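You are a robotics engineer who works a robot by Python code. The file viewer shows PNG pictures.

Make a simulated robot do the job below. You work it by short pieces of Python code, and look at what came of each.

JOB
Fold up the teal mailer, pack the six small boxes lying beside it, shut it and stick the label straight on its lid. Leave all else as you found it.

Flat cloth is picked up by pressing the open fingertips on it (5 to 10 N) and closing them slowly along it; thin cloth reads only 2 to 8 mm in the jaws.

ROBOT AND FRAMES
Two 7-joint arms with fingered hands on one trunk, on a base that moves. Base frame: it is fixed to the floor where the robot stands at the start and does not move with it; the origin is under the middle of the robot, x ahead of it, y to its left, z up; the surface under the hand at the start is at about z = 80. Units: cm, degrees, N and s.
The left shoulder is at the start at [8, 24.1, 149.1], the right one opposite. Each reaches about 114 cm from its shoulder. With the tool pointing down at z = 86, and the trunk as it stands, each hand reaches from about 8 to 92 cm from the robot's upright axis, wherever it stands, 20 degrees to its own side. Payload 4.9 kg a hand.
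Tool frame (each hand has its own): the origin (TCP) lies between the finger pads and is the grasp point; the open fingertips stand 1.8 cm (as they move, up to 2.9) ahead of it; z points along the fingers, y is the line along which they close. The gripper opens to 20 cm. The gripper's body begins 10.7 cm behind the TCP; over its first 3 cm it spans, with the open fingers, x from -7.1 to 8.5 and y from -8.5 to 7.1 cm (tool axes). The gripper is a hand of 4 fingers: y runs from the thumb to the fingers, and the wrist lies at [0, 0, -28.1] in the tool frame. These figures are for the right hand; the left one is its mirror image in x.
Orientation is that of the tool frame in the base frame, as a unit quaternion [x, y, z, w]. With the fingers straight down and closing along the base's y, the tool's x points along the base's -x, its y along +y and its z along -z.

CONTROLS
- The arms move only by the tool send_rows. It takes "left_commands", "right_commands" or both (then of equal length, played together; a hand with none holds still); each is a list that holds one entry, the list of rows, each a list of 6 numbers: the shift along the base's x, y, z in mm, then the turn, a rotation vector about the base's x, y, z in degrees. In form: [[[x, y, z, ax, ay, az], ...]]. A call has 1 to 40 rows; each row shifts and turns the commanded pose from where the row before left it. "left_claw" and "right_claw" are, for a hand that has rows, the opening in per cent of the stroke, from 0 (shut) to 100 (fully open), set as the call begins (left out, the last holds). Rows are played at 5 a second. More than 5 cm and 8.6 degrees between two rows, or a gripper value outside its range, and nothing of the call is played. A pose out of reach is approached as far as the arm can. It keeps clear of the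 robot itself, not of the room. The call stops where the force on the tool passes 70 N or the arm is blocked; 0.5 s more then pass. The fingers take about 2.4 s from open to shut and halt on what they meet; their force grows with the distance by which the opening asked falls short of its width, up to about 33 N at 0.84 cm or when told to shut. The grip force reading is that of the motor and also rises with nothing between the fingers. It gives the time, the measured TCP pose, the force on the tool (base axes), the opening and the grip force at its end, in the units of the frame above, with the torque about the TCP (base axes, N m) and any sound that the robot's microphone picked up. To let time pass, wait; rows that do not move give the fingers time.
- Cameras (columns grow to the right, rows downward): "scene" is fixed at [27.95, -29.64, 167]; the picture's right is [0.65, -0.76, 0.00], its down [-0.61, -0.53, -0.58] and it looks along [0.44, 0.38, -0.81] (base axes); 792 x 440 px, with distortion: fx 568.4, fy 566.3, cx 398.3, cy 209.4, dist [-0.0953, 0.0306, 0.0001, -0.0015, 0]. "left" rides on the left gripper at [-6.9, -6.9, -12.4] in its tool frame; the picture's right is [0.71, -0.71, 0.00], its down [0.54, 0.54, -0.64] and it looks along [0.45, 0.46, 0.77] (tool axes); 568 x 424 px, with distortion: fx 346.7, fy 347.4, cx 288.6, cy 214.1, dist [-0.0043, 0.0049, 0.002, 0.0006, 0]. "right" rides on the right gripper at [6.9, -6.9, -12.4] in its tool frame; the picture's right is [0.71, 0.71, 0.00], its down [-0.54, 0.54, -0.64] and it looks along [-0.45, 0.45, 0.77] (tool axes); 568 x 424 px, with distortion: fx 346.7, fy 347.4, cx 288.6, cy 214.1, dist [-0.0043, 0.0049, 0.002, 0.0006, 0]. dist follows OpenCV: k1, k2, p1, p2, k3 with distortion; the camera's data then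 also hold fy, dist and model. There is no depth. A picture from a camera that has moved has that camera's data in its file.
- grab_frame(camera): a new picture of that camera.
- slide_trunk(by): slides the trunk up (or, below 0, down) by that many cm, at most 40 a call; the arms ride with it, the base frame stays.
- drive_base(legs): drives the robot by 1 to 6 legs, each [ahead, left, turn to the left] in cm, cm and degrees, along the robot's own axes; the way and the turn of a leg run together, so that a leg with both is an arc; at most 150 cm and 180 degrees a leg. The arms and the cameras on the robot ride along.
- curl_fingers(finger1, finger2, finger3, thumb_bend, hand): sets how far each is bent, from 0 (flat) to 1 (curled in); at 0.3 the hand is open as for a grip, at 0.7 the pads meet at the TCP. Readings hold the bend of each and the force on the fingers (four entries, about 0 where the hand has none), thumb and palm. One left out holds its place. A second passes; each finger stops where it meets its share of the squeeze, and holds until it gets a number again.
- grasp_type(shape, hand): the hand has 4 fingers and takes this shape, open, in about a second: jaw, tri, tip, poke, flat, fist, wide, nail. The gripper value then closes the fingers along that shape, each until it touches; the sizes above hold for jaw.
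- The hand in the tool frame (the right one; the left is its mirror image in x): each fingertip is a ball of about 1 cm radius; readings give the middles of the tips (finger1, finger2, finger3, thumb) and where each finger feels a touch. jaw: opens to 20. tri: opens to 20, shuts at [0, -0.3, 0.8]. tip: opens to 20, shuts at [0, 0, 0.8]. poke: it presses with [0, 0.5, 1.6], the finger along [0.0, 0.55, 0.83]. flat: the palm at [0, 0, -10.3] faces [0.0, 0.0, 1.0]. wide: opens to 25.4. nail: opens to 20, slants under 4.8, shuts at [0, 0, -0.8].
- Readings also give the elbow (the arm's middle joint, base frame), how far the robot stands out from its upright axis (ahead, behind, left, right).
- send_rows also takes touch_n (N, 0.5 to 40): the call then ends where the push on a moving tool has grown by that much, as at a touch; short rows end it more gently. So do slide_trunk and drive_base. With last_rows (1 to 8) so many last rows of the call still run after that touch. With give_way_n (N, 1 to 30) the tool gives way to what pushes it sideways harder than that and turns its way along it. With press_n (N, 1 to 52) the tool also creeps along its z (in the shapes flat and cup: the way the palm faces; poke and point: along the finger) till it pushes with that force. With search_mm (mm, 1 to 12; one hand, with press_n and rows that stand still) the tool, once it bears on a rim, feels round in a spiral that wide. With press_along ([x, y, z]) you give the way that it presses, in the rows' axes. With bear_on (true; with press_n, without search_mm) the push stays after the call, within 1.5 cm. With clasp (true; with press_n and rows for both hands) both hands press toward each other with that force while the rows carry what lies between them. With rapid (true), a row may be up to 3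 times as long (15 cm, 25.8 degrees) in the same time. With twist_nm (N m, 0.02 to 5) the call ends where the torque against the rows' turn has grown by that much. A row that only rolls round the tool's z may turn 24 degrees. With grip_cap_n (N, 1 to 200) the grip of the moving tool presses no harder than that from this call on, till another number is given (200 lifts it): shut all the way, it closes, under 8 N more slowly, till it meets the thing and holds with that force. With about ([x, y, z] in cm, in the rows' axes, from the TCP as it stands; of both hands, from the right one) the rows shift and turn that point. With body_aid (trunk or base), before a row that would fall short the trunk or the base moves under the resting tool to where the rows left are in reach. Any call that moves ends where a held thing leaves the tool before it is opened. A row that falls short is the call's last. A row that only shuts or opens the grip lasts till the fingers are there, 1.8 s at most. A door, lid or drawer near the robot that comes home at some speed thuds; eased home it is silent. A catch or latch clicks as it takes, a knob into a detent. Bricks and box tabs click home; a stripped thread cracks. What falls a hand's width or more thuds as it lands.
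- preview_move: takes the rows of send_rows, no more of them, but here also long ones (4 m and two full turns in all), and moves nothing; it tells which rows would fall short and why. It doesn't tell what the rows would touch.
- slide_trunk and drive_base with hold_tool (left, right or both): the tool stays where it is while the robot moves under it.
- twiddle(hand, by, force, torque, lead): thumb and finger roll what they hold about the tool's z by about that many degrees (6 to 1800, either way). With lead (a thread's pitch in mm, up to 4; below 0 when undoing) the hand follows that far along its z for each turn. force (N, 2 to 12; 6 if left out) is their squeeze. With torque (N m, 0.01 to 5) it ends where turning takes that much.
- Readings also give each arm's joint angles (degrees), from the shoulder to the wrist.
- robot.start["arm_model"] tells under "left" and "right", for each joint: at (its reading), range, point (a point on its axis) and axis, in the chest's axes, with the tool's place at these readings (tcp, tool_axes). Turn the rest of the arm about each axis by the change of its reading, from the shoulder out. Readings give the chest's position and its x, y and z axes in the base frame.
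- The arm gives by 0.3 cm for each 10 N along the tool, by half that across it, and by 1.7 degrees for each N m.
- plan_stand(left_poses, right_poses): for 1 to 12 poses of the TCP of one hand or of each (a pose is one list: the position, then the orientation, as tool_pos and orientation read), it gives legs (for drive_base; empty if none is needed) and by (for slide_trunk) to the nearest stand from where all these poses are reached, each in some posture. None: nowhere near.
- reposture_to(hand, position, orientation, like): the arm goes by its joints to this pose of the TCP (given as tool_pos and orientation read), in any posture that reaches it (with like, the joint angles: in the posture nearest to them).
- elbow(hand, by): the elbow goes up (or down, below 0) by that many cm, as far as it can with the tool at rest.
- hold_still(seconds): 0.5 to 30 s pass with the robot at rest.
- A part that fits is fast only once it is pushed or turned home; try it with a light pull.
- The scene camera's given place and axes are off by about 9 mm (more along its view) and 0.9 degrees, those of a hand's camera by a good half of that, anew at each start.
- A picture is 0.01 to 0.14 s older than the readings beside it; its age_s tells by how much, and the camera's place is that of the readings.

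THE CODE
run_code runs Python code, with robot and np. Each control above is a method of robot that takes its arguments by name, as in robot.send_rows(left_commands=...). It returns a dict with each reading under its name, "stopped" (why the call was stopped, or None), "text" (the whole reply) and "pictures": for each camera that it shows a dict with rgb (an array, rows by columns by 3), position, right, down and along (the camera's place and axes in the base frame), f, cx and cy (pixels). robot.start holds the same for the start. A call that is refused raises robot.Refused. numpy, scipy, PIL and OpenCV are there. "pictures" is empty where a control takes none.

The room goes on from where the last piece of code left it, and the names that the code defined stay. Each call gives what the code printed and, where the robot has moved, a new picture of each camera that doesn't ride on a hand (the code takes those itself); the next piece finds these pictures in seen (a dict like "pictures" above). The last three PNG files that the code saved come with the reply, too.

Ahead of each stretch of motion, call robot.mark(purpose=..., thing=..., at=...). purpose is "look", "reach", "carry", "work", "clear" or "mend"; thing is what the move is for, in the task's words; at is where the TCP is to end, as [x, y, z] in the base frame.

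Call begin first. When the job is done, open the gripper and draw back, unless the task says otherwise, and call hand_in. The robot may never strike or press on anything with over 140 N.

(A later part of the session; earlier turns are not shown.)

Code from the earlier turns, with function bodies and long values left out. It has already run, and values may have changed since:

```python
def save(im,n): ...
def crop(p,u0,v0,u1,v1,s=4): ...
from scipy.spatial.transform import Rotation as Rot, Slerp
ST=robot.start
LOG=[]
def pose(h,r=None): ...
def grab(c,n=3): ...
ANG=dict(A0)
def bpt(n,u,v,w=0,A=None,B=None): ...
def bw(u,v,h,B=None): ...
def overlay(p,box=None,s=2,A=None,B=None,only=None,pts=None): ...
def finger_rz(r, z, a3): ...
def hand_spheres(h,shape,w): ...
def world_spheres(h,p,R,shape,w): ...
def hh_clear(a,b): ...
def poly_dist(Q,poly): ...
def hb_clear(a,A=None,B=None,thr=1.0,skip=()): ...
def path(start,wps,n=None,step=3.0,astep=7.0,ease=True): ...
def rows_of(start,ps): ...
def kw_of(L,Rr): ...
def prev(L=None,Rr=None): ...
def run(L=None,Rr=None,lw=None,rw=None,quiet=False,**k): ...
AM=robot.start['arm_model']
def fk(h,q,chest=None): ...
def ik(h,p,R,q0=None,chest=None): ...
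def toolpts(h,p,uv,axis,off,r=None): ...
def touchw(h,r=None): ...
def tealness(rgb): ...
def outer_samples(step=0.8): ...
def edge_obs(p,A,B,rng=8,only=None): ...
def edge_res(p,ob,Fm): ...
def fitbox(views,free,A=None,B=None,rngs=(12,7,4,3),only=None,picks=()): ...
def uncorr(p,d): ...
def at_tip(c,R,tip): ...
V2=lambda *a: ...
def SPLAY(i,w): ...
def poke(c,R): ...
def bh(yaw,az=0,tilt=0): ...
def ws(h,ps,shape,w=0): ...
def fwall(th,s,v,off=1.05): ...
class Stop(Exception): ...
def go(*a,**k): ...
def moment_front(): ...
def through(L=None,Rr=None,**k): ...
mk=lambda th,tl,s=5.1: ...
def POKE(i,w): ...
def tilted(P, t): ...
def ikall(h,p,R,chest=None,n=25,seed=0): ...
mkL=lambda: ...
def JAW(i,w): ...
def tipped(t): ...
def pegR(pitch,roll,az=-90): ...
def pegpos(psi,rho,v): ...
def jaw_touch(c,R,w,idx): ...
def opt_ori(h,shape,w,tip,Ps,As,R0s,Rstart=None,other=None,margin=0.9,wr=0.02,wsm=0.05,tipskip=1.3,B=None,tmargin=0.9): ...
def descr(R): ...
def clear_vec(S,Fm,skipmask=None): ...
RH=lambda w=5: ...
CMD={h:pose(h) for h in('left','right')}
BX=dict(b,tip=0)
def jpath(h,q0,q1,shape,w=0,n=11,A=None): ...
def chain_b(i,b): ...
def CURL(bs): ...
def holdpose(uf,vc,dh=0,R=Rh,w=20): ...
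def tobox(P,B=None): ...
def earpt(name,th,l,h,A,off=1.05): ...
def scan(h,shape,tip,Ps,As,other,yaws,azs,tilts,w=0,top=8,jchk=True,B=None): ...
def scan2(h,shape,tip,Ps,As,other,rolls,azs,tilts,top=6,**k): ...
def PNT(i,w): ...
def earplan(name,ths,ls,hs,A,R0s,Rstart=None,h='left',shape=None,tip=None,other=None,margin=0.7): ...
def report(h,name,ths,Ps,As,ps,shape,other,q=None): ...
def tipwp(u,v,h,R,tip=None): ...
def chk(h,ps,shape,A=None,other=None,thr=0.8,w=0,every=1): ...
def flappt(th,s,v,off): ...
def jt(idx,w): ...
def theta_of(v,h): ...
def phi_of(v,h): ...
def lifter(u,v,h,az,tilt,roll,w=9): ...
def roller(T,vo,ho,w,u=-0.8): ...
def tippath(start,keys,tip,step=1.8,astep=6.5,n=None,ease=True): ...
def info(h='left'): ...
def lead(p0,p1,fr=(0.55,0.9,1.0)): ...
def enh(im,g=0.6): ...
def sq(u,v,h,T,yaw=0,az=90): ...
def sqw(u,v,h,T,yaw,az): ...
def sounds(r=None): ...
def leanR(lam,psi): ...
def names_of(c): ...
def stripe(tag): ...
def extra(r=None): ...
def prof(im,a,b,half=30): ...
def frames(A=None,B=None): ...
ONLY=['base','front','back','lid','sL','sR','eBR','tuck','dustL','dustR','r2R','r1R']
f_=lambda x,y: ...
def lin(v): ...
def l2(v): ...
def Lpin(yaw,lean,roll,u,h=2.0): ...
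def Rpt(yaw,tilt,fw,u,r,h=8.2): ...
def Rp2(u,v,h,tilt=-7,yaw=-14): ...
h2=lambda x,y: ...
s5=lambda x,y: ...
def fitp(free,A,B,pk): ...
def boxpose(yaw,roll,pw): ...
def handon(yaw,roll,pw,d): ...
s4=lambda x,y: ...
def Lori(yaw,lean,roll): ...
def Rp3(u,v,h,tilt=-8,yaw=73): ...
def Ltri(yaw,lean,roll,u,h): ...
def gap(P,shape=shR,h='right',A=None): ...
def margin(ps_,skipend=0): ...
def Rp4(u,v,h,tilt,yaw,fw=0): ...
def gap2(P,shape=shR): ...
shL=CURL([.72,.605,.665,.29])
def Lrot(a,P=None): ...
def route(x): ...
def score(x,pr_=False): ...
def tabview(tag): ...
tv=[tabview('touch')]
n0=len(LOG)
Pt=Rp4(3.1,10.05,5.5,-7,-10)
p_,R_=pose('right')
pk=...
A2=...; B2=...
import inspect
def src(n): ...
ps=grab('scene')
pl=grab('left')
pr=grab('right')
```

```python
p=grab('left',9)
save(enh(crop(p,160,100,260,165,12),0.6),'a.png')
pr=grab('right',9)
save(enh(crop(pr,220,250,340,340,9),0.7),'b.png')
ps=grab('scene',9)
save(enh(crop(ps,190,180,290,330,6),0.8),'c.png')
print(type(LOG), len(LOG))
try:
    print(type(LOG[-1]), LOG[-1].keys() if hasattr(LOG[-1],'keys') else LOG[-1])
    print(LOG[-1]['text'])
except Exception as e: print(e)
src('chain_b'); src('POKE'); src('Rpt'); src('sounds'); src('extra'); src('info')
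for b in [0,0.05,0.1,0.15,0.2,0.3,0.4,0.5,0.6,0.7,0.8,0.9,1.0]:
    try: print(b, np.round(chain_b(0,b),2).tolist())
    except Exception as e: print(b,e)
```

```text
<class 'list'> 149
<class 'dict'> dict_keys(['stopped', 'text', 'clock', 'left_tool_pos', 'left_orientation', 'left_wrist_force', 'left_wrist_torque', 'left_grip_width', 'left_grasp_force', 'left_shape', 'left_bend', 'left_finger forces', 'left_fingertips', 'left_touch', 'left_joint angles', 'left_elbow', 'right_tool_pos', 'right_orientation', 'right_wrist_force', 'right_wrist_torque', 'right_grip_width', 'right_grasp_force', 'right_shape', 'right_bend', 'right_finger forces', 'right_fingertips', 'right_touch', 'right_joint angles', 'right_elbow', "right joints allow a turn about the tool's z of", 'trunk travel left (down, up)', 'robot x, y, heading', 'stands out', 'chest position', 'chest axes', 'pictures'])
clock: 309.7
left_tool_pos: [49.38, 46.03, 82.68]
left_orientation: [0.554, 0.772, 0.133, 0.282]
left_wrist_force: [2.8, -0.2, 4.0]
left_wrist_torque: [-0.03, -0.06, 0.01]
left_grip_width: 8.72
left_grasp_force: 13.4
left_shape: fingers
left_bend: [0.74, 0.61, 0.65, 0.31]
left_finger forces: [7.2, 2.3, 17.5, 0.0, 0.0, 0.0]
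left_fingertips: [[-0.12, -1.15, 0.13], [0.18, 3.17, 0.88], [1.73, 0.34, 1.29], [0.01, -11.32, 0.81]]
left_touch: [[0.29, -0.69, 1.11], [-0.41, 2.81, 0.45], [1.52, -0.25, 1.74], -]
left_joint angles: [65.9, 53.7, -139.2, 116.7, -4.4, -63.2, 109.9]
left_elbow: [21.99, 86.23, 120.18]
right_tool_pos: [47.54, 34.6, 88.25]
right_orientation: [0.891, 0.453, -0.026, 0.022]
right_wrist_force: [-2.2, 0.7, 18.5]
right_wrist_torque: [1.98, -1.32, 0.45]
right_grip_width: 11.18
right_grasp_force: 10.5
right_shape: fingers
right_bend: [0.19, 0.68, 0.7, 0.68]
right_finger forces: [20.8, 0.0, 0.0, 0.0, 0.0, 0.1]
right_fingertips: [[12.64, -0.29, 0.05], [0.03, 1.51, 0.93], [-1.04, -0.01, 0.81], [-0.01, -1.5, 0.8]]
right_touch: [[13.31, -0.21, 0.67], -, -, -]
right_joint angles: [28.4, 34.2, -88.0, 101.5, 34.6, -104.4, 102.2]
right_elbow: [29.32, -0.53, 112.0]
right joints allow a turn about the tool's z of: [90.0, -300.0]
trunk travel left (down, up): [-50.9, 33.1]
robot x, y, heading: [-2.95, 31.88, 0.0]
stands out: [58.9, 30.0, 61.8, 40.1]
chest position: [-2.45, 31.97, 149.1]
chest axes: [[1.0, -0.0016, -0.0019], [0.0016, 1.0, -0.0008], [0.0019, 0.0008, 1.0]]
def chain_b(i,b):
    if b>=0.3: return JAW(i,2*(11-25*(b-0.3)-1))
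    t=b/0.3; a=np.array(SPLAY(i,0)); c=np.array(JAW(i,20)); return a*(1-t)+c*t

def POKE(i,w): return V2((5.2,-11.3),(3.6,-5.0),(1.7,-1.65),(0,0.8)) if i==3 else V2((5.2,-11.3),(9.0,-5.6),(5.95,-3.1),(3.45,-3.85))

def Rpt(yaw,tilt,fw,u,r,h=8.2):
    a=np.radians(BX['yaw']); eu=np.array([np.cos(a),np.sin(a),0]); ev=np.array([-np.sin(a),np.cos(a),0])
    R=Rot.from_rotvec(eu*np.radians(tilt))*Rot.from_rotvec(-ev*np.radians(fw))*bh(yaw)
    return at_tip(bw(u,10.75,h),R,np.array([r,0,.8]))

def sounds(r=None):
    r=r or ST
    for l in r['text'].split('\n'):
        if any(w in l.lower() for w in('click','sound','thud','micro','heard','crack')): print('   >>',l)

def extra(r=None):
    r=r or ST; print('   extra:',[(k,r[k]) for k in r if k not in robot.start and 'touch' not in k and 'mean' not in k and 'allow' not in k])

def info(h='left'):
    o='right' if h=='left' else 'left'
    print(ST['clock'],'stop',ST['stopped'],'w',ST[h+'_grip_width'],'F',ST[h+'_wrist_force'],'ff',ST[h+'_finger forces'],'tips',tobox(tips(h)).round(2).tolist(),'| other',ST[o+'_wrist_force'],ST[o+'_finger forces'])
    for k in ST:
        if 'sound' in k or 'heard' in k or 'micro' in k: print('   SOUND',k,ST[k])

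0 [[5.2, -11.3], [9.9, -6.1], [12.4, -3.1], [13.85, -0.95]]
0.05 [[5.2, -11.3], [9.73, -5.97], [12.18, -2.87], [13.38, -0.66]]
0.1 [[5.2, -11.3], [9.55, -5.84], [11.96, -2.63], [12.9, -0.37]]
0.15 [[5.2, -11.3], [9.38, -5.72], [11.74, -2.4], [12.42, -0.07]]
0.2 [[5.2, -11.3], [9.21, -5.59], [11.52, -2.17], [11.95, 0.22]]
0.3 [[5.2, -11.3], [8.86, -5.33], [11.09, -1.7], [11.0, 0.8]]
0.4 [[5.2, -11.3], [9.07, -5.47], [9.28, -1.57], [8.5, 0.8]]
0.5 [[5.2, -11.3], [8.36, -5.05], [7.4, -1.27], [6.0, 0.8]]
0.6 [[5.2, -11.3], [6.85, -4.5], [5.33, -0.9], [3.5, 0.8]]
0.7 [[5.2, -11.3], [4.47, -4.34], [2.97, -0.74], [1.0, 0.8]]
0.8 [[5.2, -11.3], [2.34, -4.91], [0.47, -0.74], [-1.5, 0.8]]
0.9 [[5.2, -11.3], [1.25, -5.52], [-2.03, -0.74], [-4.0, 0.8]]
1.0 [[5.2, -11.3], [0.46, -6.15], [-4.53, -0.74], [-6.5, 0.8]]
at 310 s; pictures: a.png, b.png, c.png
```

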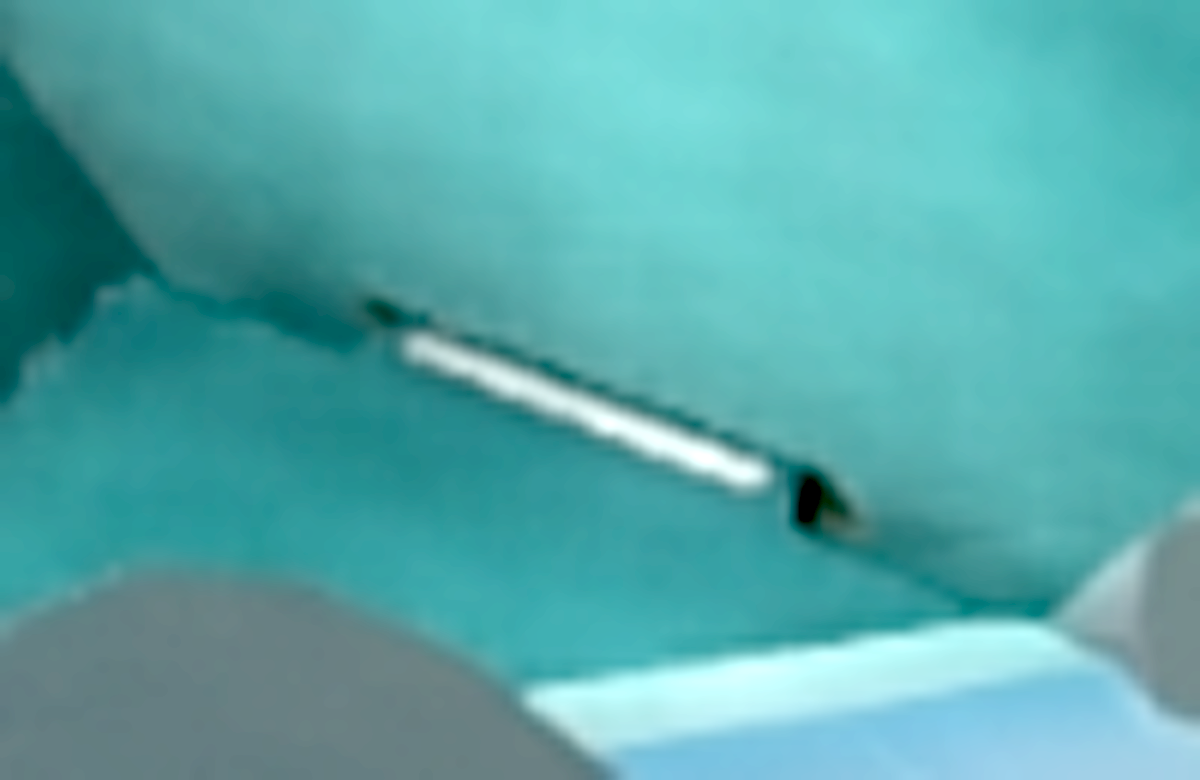

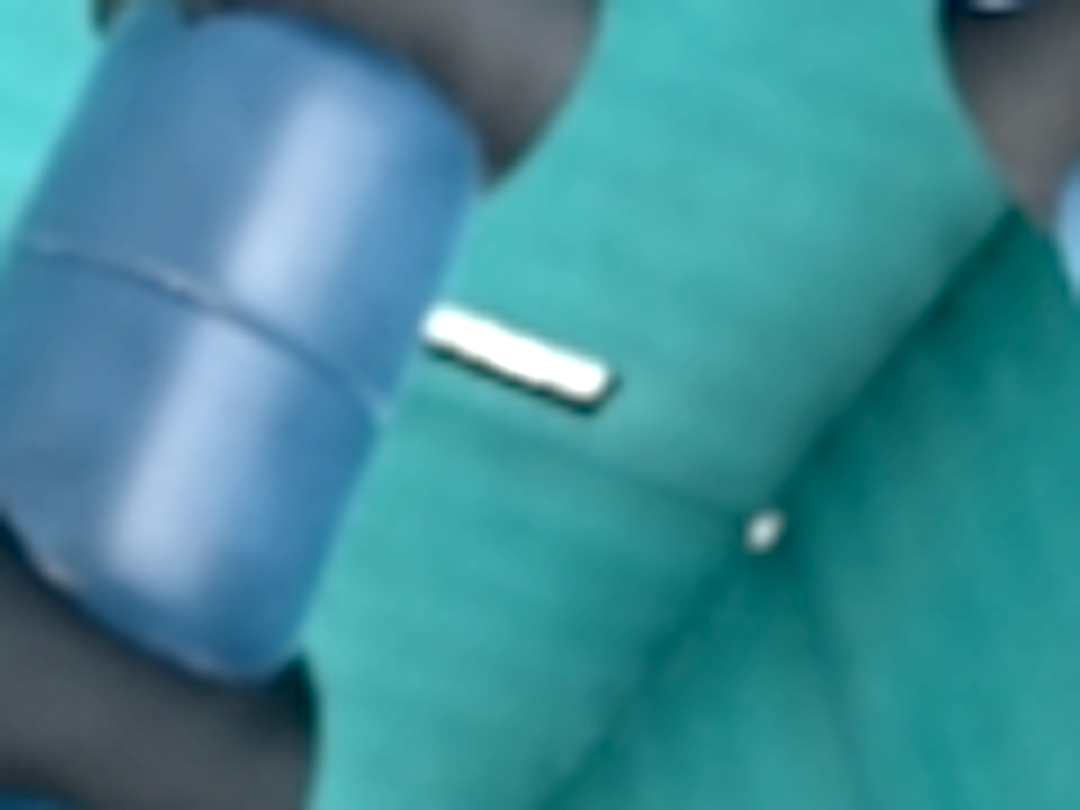

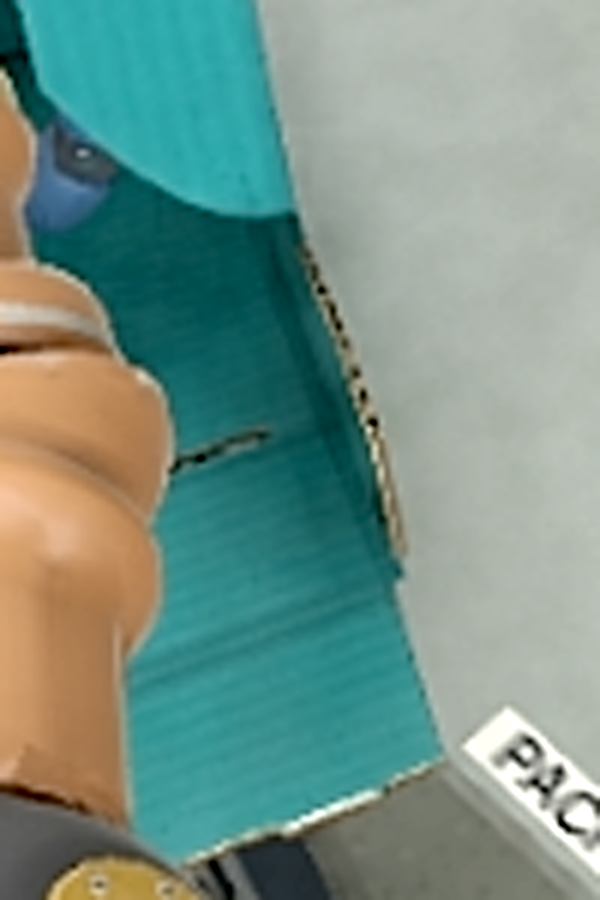

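```python
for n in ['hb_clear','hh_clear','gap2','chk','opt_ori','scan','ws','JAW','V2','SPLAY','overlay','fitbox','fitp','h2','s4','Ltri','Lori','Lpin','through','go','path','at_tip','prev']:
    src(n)
print(ONLY)
save(overlay(grab('scene'),s=2,A=A2,B=B2),'a.png')
save(overlay(grab('left'),s=2,A=A2,B=B2),'b.png')
save(overlay(grab('right'),s=2,A=A2,B=B2),'c.png')
```

```text
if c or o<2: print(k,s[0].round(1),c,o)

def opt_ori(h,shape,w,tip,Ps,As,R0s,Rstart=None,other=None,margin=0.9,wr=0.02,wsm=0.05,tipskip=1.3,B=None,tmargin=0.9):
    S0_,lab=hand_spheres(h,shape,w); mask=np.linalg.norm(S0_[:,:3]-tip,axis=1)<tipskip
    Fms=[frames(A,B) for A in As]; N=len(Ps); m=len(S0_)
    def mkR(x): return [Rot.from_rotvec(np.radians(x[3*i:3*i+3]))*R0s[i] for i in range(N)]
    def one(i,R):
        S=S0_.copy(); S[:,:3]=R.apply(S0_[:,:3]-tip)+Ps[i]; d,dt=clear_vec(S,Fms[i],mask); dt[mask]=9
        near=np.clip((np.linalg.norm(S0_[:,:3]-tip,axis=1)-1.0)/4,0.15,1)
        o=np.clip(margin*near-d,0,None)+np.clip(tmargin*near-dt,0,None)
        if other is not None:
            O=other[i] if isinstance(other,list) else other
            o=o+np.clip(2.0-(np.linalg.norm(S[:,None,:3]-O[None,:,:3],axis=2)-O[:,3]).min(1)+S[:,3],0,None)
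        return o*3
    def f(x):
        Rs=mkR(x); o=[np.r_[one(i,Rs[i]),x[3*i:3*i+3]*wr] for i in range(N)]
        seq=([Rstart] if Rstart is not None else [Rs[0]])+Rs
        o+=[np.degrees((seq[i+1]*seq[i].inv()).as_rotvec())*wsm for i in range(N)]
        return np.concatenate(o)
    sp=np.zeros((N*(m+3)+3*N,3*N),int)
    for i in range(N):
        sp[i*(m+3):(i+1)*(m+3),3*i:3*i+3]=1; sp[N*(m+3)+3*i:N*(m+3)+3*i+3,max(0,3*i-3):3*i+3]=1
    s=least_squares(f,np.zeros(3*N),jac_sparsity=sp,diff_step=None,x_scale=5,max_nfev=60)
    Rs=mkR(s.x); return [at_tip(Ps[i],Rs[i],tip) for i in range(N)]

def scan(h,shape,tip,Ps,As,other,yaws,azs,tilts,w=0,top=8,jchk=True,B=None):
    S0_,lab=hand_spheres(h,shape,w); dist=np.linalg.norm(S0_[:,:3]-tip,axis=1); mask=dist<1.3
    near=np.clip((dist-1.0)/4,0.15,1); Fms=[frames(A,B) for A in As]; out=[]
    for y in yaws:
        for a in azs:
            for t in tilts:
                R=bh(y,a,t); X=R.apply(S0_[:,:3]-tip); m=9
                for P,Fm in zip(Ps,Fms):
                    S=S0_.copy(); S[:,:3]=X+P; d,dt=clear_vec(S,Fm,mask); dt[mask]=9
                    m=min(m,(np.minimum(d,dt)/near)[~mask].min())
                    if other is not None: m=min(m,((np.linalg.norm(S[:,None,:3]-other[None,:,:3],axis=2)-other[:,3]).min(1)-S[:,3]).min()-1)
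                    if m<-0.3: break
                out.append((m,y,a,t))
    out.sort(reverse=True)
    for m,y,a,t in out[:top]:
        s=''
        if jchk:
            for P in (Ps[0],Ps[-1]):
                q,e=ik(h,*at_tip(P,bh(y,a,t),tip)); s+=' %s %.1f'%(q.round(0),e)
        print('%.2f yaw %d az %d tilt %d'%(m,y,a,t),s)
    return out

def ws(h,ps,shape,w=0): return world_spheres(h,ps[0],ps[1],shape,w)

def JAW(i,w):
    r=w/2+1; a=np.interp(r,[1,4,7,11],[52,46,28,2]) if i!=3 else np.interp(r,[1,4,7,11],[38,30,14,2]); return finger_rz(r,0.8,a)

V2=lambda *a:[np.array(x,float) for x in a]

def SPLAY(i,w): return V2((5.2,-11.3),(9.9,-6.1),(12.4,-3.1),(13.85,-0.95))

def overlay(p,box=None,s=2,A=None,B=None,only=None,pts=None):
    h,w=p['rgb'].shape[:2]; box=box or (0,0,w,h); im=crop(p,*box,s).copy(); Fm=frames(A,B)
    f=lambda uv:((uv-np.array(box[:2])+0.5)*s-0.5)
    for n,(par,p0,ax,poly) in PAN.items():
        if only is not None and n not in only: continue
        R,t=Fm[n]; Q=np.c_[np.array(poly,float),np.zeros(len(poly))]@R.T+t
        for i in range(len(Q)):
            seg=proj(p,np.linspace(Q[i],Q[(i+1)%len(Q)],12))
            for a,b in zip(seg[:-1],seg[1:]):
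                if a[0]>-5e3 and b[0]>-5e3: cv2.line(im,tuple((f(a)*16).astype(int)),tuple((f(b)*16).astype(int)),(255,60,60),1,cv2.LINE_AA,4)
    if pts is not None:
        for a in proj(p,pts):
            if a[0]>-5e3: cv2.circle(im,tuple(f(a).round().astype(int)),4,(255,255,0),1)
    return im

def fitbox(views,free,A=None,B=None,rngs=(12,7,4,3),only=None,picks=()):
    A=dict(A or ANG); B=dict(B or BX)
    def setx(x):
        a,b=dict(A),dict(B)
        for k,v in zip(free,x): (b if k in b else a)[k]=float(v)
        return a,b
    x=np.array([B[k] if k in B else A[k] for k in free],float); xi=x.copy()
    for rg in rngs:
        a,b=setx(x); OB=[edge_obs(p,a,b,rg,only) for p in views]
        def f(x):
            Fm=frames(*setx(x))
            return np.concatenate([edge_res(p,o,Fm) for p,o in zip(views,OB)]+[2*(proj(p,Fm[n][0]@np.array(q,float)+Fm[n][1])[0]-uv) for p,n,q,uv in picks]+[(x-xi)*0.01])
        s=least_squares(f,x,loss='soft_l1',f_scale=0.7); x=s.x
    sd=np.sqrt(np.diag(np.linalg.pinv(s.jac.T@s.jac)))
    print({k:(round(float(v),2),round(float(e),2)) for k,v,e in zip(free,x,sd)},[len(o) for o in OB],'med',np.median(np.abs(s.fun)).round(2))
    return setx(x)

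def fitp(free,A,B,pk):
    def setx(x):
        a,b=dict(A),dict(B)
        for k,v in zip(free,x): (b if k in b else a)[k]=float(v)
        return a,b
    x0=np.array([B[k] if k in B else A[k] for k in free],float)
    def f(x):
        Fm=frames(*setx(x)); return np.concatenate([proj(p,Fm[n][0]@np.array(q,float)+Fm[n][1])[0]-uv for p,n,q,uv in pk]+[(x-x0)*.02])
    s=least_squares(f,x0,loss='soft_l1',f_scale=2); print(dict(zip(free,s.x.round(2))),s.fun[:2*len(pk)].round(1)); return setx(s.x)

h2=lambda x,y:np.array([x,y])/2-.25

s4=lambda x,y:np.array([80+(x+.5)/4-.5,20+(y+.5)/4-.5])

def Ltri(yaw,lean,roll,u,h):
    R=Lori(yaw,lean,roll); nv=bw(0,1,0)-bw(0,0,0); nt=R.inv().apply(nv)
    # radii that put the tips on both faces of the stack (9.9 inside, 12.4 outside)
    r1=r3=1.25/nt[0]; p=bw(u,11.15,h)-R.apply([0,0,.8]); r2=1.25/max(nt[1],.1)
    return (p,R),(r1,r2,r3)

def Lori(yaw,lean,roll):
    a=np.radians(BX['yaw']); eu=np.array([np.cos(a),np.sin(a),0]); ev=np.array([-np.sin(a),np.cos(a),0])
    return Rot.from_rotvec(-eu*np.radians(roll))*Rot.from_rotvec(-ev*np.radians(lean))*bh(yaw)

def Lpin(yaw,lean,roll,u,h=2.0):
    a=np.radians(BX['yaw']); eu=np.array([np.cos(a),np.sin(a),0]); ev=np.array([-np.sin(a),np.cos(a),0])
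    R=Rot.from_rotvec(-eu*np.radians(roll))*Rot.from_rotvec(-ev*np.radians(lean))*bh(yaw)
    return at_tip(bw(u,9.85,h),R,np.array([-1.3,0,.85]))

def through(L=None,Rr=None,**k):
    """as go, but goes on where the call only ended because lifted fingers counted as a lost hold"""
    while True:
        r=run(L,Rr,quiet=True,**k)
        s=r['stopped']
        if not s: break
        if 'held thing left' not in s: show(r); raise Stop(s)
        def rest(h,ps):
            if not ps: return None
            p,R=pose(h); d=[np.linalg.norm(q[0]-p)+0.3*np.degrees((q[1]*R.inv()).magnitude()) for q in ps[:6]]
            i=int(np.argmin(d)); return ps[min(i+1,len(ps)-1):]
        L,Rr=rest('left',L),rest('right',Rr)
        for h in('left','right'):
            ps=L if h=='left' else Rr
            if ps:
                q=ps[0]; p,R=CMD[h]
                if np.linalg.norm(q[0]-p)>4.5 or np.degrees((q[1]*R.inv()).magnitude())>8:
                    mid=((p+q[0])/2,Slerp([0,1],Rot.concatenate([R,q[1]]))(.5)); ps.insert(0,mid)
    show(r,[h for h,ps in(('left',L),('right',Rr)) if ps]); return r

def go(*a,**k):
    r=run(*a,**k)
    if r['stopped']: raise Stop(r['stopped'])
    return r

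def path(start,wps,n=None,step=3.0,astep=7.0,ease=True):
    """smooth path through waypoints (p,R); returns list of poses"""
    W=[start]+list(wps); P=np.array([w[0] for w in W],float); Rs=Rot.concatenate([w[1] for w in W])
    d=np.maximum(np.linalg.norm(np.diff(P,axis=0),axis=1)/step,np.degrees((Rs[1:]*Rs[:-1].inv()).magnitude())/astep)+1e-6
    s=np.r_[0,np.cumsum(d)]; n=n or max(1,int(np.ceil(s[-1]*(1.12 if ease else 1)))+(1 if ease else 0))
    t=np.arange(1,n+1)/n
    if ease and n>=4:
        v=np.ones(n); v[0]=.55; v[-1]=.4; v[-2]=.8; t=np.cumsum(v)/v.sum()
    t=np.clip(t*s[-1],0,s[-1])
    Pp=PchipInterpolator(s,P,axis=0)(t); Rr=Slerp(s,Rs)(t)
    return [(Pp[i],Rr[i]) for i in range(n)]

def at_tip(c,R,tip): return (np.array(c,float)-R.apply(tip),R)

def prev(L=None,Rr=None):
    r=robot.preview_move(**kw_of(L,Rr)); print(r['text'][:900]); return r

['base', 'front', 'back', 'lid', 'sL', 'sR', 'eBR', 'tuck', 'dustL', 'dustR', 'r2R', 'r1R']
at 310 s; pictures: a.png, b.png, c.png
```

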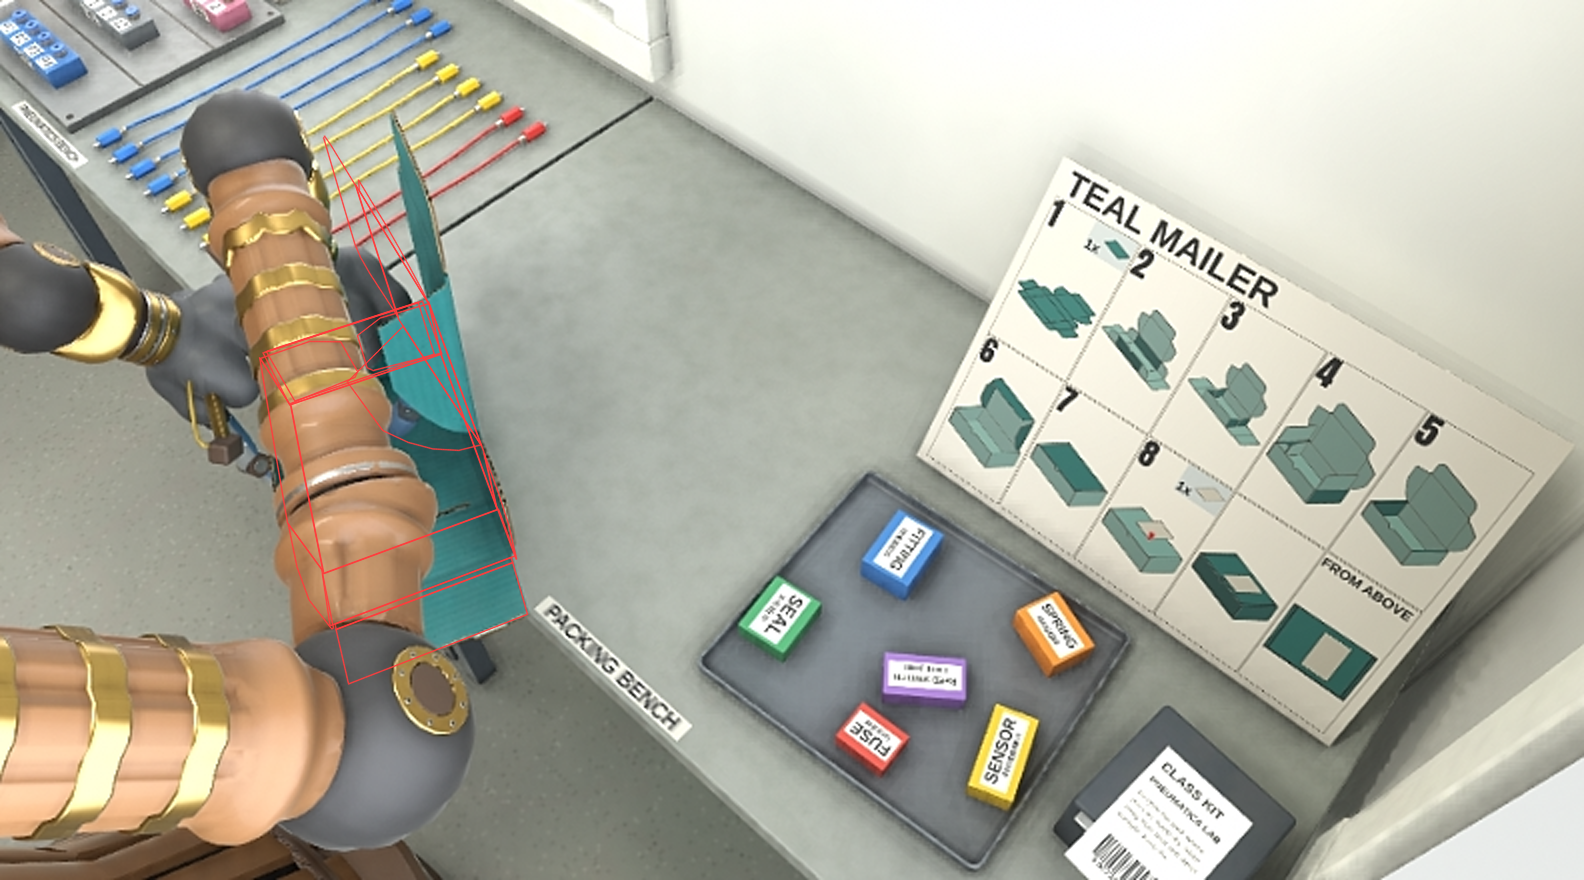

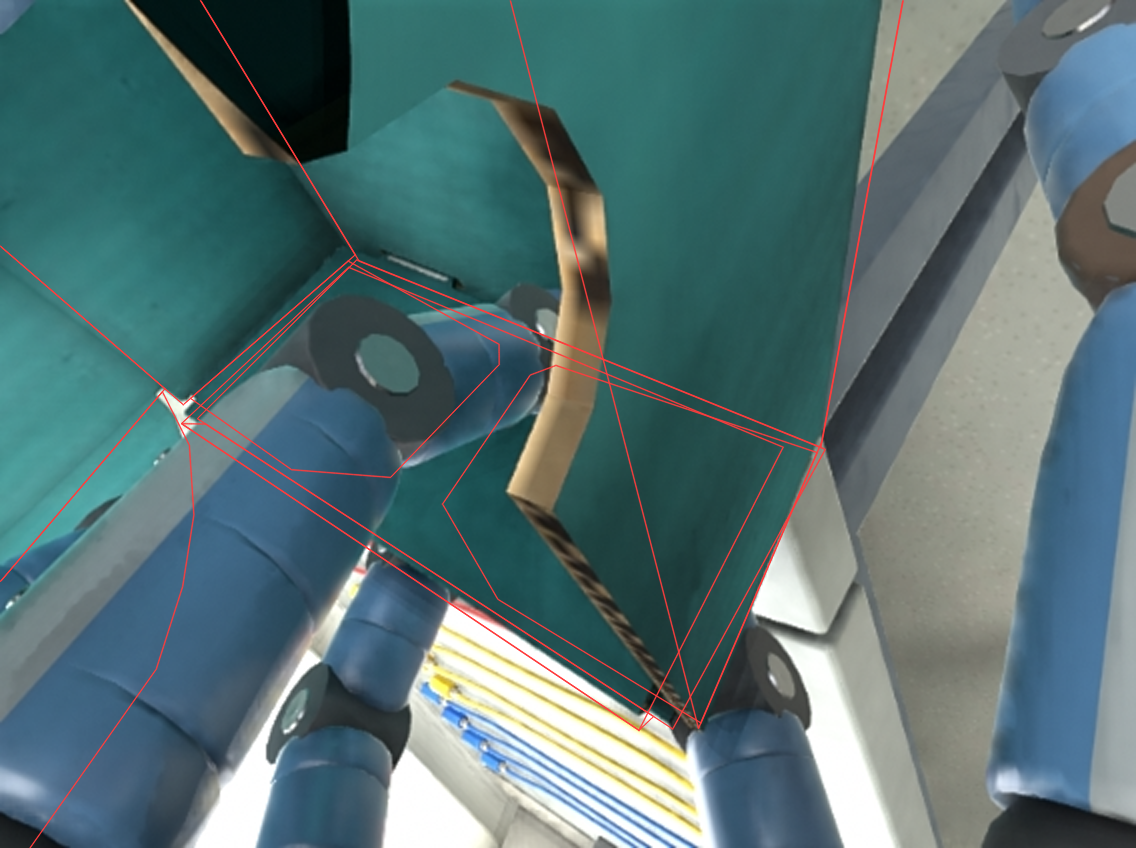

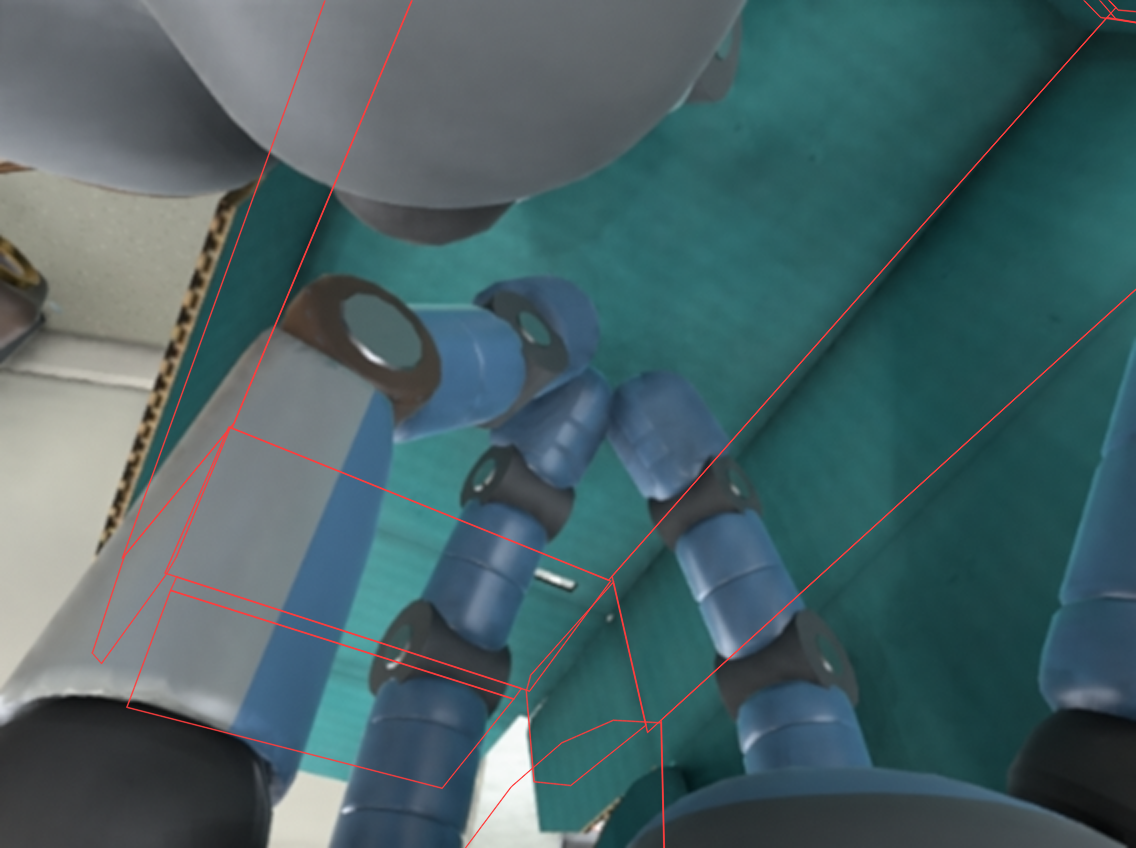

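```python
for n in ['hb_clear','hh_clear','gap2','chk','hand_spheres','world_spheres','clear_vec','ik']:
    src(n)
ps=grab('scene'); pl=grab('left'); pr=grab('right')
pk=[(pr,'base',(7.4,-11.4,0),h2(610,618)),(pr,'base',(5.65,-10.8,0.1),h2(575,586)),
    (pl,'back',(13.95,11.0,0),h2(172,402)),(pl,'front',(-7.4,11.25,-.1),h2(822,443)),(pl,'front',(-13.8,11.25,0),h2(697,730)),(pl,'base',(5.65,10.7,0.12),h2(380,252)),(pl,'base',(2.45,10.7,0.12),h2(460,283)),
    (ps,'r2R',(6.82,-25.1,0),h2(527,614)),(ps,'base',(5.65,-10.8,0.1),h2(468,506)),(ps,'lid',(28.35,-10.5,0),h2(445,288))]
A3=dict(A2); A3['lid']=2; A3['sR']=0
A3,B3=fitp(['x','y','yaw','roll','pitch','front','back','lid','sR'],A3,B2,pk)
save(overlay(ps,(100,30,330,340),s=3,A=A3,B=B3),'a.png')
save(overlay(pl,s=2,A=A3,B=B3),'b.png')
save(overlay(pr,s=2,A=A3,B=B3),'c.png')
```

```text
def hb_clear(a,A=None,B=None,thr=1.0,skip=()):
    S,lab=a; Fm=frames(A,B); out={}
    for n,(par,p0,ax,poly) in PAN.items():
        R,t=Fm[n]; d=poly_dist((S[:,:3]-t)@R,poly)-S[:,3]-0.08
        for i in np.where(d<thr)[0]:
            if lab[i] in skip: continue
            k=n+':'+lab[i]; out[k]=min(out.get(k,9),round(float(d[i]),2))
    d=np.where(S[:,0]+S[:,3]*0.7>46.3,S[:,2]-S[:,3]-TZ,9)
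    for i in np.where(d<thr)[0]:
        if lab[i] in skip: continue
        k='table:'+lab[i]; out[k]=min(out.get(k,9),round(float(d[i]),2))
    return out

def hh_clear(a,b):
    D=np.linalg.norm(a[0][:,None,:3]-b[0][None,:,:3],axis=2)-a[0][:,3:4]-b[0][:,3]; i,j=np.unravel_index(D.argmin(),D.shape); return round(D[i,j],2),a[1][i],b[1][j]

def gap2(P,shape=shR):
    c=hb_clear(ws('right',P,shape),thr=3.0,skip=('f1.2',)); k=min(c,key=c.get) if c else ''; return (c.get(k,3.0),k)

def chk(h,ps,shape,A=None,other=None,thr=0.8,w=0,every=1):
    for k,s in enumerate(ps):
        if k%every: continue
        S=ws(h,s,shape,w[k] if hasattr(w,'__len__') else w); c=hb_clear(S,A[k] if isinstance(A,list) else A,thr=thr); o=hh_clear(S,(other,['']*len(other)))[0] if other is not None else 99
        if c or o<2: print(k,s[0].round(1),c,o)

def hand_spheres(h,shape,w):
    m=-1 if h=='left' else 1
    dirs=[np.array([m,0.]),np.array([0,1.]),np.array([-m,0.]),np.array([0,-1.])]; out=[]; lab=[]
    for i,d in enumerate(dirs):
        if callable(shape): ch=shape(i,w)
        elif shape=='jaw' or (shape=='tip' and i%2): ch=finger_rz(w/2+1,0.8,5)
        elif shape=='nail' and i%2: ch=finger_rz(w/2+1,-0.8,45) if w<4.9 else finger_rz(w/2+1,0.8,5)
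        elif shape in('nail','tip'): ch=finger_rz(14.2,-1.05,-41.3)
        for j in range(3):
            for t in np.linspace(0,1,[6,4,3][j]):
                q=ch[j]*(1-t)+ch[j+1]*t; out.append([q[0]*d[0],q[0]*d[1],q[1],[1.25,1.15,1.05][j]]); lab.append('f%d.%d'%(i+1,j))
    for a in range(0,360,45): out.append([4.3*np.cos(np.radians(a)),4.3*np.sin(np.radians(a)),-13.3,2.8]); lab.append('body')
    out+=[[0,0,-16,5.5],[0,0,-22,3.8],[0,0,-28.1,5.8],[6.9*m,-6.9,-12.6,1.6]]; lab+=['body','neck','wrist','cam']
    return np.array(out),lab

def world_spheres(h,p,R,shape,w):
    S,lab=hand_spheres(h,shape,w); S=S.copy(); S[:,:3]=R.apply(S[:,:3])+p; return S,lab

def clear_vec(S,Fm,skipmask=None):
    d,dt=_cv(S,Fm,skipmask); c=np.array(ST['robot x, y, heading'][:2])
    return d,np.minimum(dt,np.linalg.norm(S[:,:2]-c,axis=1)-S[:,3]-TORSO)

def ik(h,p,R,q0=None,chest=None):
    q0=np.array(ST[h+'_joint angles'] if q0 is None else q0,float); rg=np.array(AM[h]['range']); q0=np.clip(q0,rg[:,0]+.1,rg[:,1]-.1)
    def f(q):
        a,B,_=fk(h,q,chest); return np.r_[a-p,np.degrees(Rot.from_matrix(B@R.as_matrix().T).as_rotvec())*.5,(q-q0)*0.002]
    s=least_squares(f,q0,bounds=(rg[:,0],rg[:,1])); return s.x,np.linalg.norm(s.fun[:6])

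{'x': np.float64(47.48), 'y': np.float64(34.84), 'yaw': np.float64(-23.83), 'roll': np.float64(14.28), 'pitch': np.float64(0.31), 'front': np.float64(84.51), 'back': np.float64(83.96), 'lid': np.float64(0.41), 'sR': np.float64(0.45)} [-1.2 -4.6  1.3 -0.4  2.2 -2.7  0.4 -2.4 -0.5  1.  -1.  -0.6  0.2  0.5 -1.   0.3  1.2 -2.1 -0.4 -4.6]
at 310 s; pictures: a.png, b.png, c.png
```

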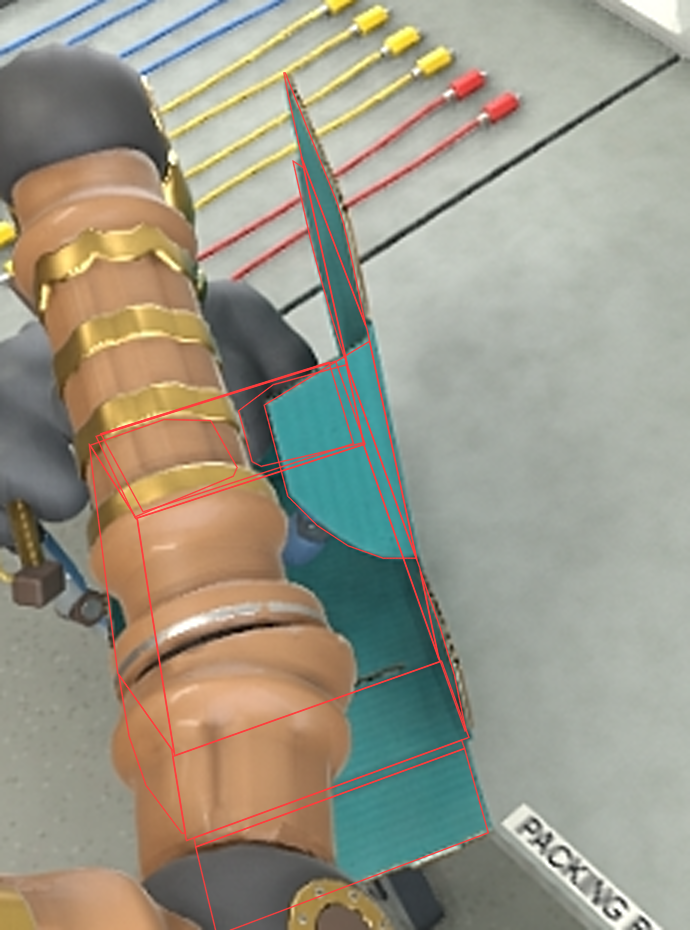

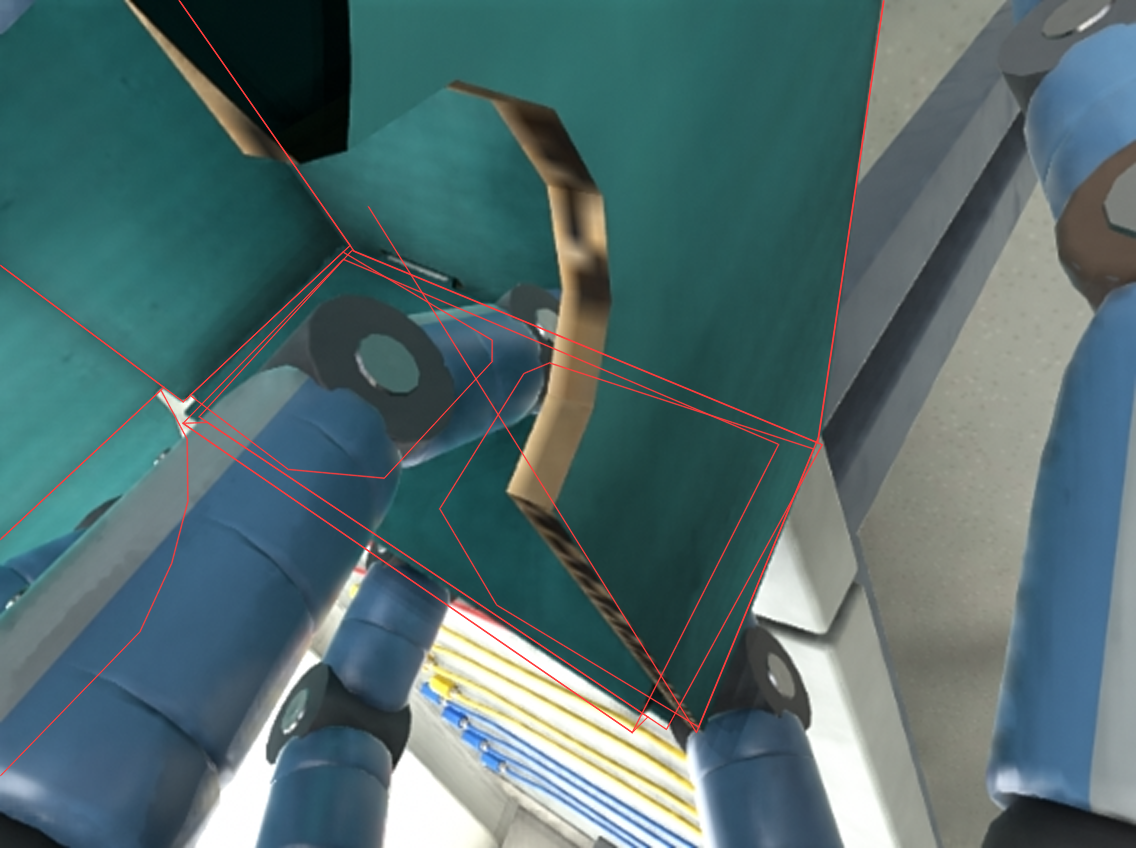

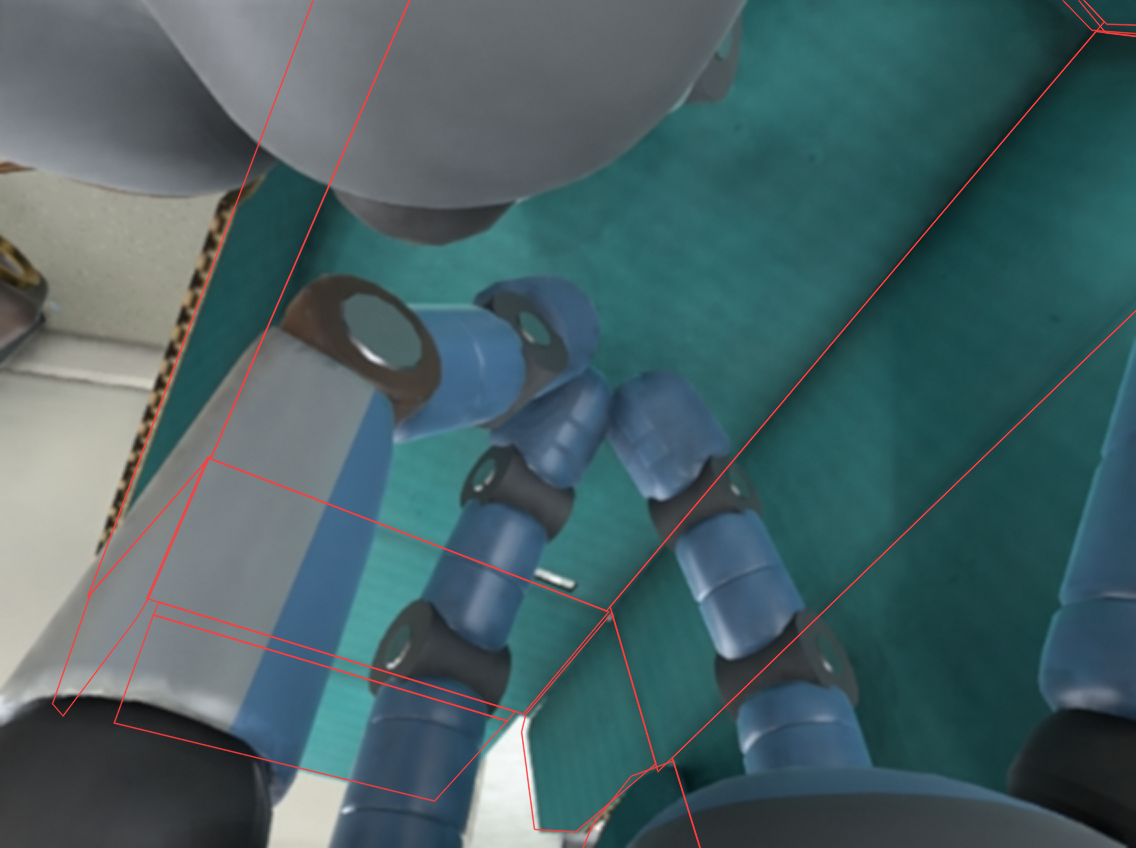

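```python
ANG.update(front=84.5,back=84,lid=0.5)
def euv(B=None):
    a=np.radians((B or BX)['yaw']); return np.array([np.cos(a),np.sin(a),0]),np.array([-np.sin(a),np.cos(a),0])
def Rcl(yaw,tilt,fw,u,v=10.75,h=8.0):
    """closed claw; tilt>0: body toward -v; fw>0: body toward -u; reference = outermost(+v) tip row"""
    eu,ev=euv(); R=Rot.from_rotvec(eu*np.radians(tilt))*Rot.from_rotvec(-ev*np.radians(fw))*bh(yaw)
    T4=np.array([[1,0,.8],[0,1,.8],[-1,0,.8],[0,-1,.8]]); d=R.apply(T4)@ev; m=d>d.max()-0.35
    return at_tip(bw(u,v,h),R,T4[m].mean(0))
SL=ws('left',pose('left'),shL)
P=Rcl(135,14,0,2); print(tobox(np.array([P[0],P[0]+P[1].apply([0,0,-14]),P[0]+P[1].apply([6.9,-6.9,-12.4])])).round(1))
out=[]
for yaw in (90,135,180):
  for tilt in (8,14,20):
    for fw in (-4,0,5,10):
      for u in (1,2,3,4,5):
        P=Rcl(yaw,tilt,fw,u); S=ws('right',P,JAW,0); c=hb_clear(S,thr=3,skip=('f1.2','f2.2','f3.2','f4.2')); k=min(c,key=c.get) if c else ''
        o=hh_clear(S,SL); out.append((min(c.get(k,3)+0.5,o[0]),yaw,tilt,fw,u,c.get(k,3),k,o))
out.sort(key=lambda t:-t[0])
for o in out[:25]:
    q,e=ik('right',*Rcl(*o[1:5])); print(o,q.round(0),round(e,1))
print(AM['right']['range'])
```

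```text
[[ 2.   9.9  8.6]
 [ 2.   6.5 22.2]
 [ 2.  -2.6 18.3]]
(1.05, 135, 20, 5, 3, 0.55, 'lid:body', (np.float64(1.25), 'f2.1', 'f2.1')) [  19.   70. -119.  101.   45.  -54.   -6.] 0.0
(np.float64(1.01), 135, 14, 5, 3, 0.6, 'tuck:body', (np.float64(1.01), 'f2.1', 'f2.0')) [  18.   65. -112.   98.   49.  -65.  -15.] 0.0
(np.float64(0.79), 135, 20, 10, 4, 0.76, 'lid:f4.0', (np.float64(0.79), 'body', 'body')) [  16.   72. -121.  102.   41.  -56.    2.] 0.0
(np.float64(0.75), 135, 8, 10, 4, 0.87, 'lid:f4.0', (np.float64(0.75), 'body', 'body')) [  14.   64. -109.   95.   49.  -73.  -14.] 0.0
(np.float64(0.69), 135, 8, 5, 3, 0.63, 'tuck:body', (np.float64(0.69), 'f2.1', 'f2.0')) [  16.   62. -106.   95.   52.  -73.  -20.] 0.0
(np.float64(0.68), 135, 14, 10, 4, 0.81, 'lid:f4.0', (np.float64(0.68), 'body', 'body')) [  16.   68. -115.   99.   45.  -65.   -8.] 0.0
(np.float64(0.62), 135, 14, 0, 2, 0.32, 'tuck:body', (np.float64(0.62), 'f2.1', 'f2.0')) [  21.   61. -108.   97.   53.  -65.  -22.] 0.0
(np.float64(0.59), 135, 20, 0, 2, 0.28, 'lid:body', (np.float64(0.59), 'f1.1', 'f1.0')) [  22.   66. -115.  100.   50.  -54.  -15.] 0.0
(np.float64(0.4), 135, 14, 5, 2, 1.46, 'r1L:f2.1', (np.float64(0.4), 'f2.1', 'f2.0')) [  18.   65. -112.   99.   49.  -65.  -13.] 0.0
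(np.float64(0.4), 135, 20, 5, 2, 1.5, 'r1L:f2.1', (np.float64(0.4), 'f1.1', 'f1.0')) [  18.   70. -119.  102.   45.  -54.   -4.] 0.0
(np.float64(0.37), 135, 8, 0, 2, 0.36, 'tuck:body', (np.float64(0.37), 'f2.1', 'f2.0')) [  17.   59. -103.   94.   55.  -74.  -25.] 0.0
(0.37, 135, 8, 10, 5, -0.13, 'lid:f4.0', (np.float64(1.39), 'body', 'body')) [  14.   64. -109.   95.   49.  -73.  -16.] 0.0
(0.32, 135, 14, 10, 5, -0.18, 'lid:f4.0', (np.float64(1.32), 'body', 'body')) [  16.   68. -114.   98.   46.  -65.   -9.] 0.0
(np.float64(0.26), 135, 20, 10, 3, 1.34, 'r1L:f2.1', (np.float64(0.26), 'body', 'body')) [  16.   72. -122.  103.   40.  -57.    3.] 0.0
(0.26, 135, 20, 10, 5, -0.24, 'lid:f4.0', (np.float64(1.42), 'body', 'body')) [  17.   73. -121.  101.   41.  -55.    1.] 0.0
(np.float64(0.22), 135, 8, 10, 3, 1.24, 'r1L:f2.1', (np.float64(0.22), 'body', 'body')) [  13.   64. -110.   96.   48.  -73.  -13.] 0.0
(np.float64(0.15), 90, 20, 10, 4, -0.14, 'lid:f3.0', (np.float64(0.15), 'f1.0', 'body')) [  23.   60. -112.  102.   36.  -66.   33.] 0.0
(0.14, 135, 8, 5, 4, -0.36, 'tuck:body', (np.float64(1.35), 'f2.1', 'f2.0')) [  16.   62. -106.   94.   52.  -73.  -21.] 0.0
(np.float64(0.14), 135, 14, 10, 3, 1.29, 'r1L:f2.1', (np.float64(0.14), 'body', 'body')) [  15.   68. -115.  100.   45.  -66.   -7.] 0.0
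(np.float64(0.1), 135, 14, -4, 1, 0.32, 'lid:body', (np.float64(0.1), 'f1.1', 'f1.0')) [  22.   58. -105.   96.   56.  -66.  -27.] 0.0
(0.09999999999999998, 135, 14, 5, 4, -0.4, 'tuck:body', (np.float64(1.59), 'f2.1', 'f2.0')) [  19.   65. -111.   98.   50.  -64.  -16.] 0.0
(0.04999999999999999, 135, 20, 5, 4, -0.45, 'tuck:body', (np.float64(1.82), 'f2.1', 'f2.1')) [  19.   70. -118.  101.   46.  -54.   -7.] 0.0
(np.float64(0.04), 90, 20, 5, 3, 0.34, 'lid:f3.0', (np.float64(0.04), 'f1.0', 'body')) [  25.   58. -109.  102.   41.  -64.   27.] 0.0
(np.float64(0.03), 135, 8, 5, 2, 1.41, 'r1L:f2.1', (np.float64(0.03), 'f2.0', 'f2.0')) [  15.   62. -107.   95.   51.  -73.  -18.] 0.0
(np.float64(-0.04), 135, 8, -4, 1, 0.35, 'tuck:body', (np.float64(-0.04), 'f2.1', 'f2.0')) [  18.   56. -100.   93.   57.  -75.  -29.] 0.0
[[-107.0, 107.0], [-66.0, 124.0], [-147.0, 147.0], [2.0, 147.0], [-164.0, 164.0], [-115.0, 115.0], [-172.0, 172.0]]
at 310 s; pictures: none, as the robot has not moved
```

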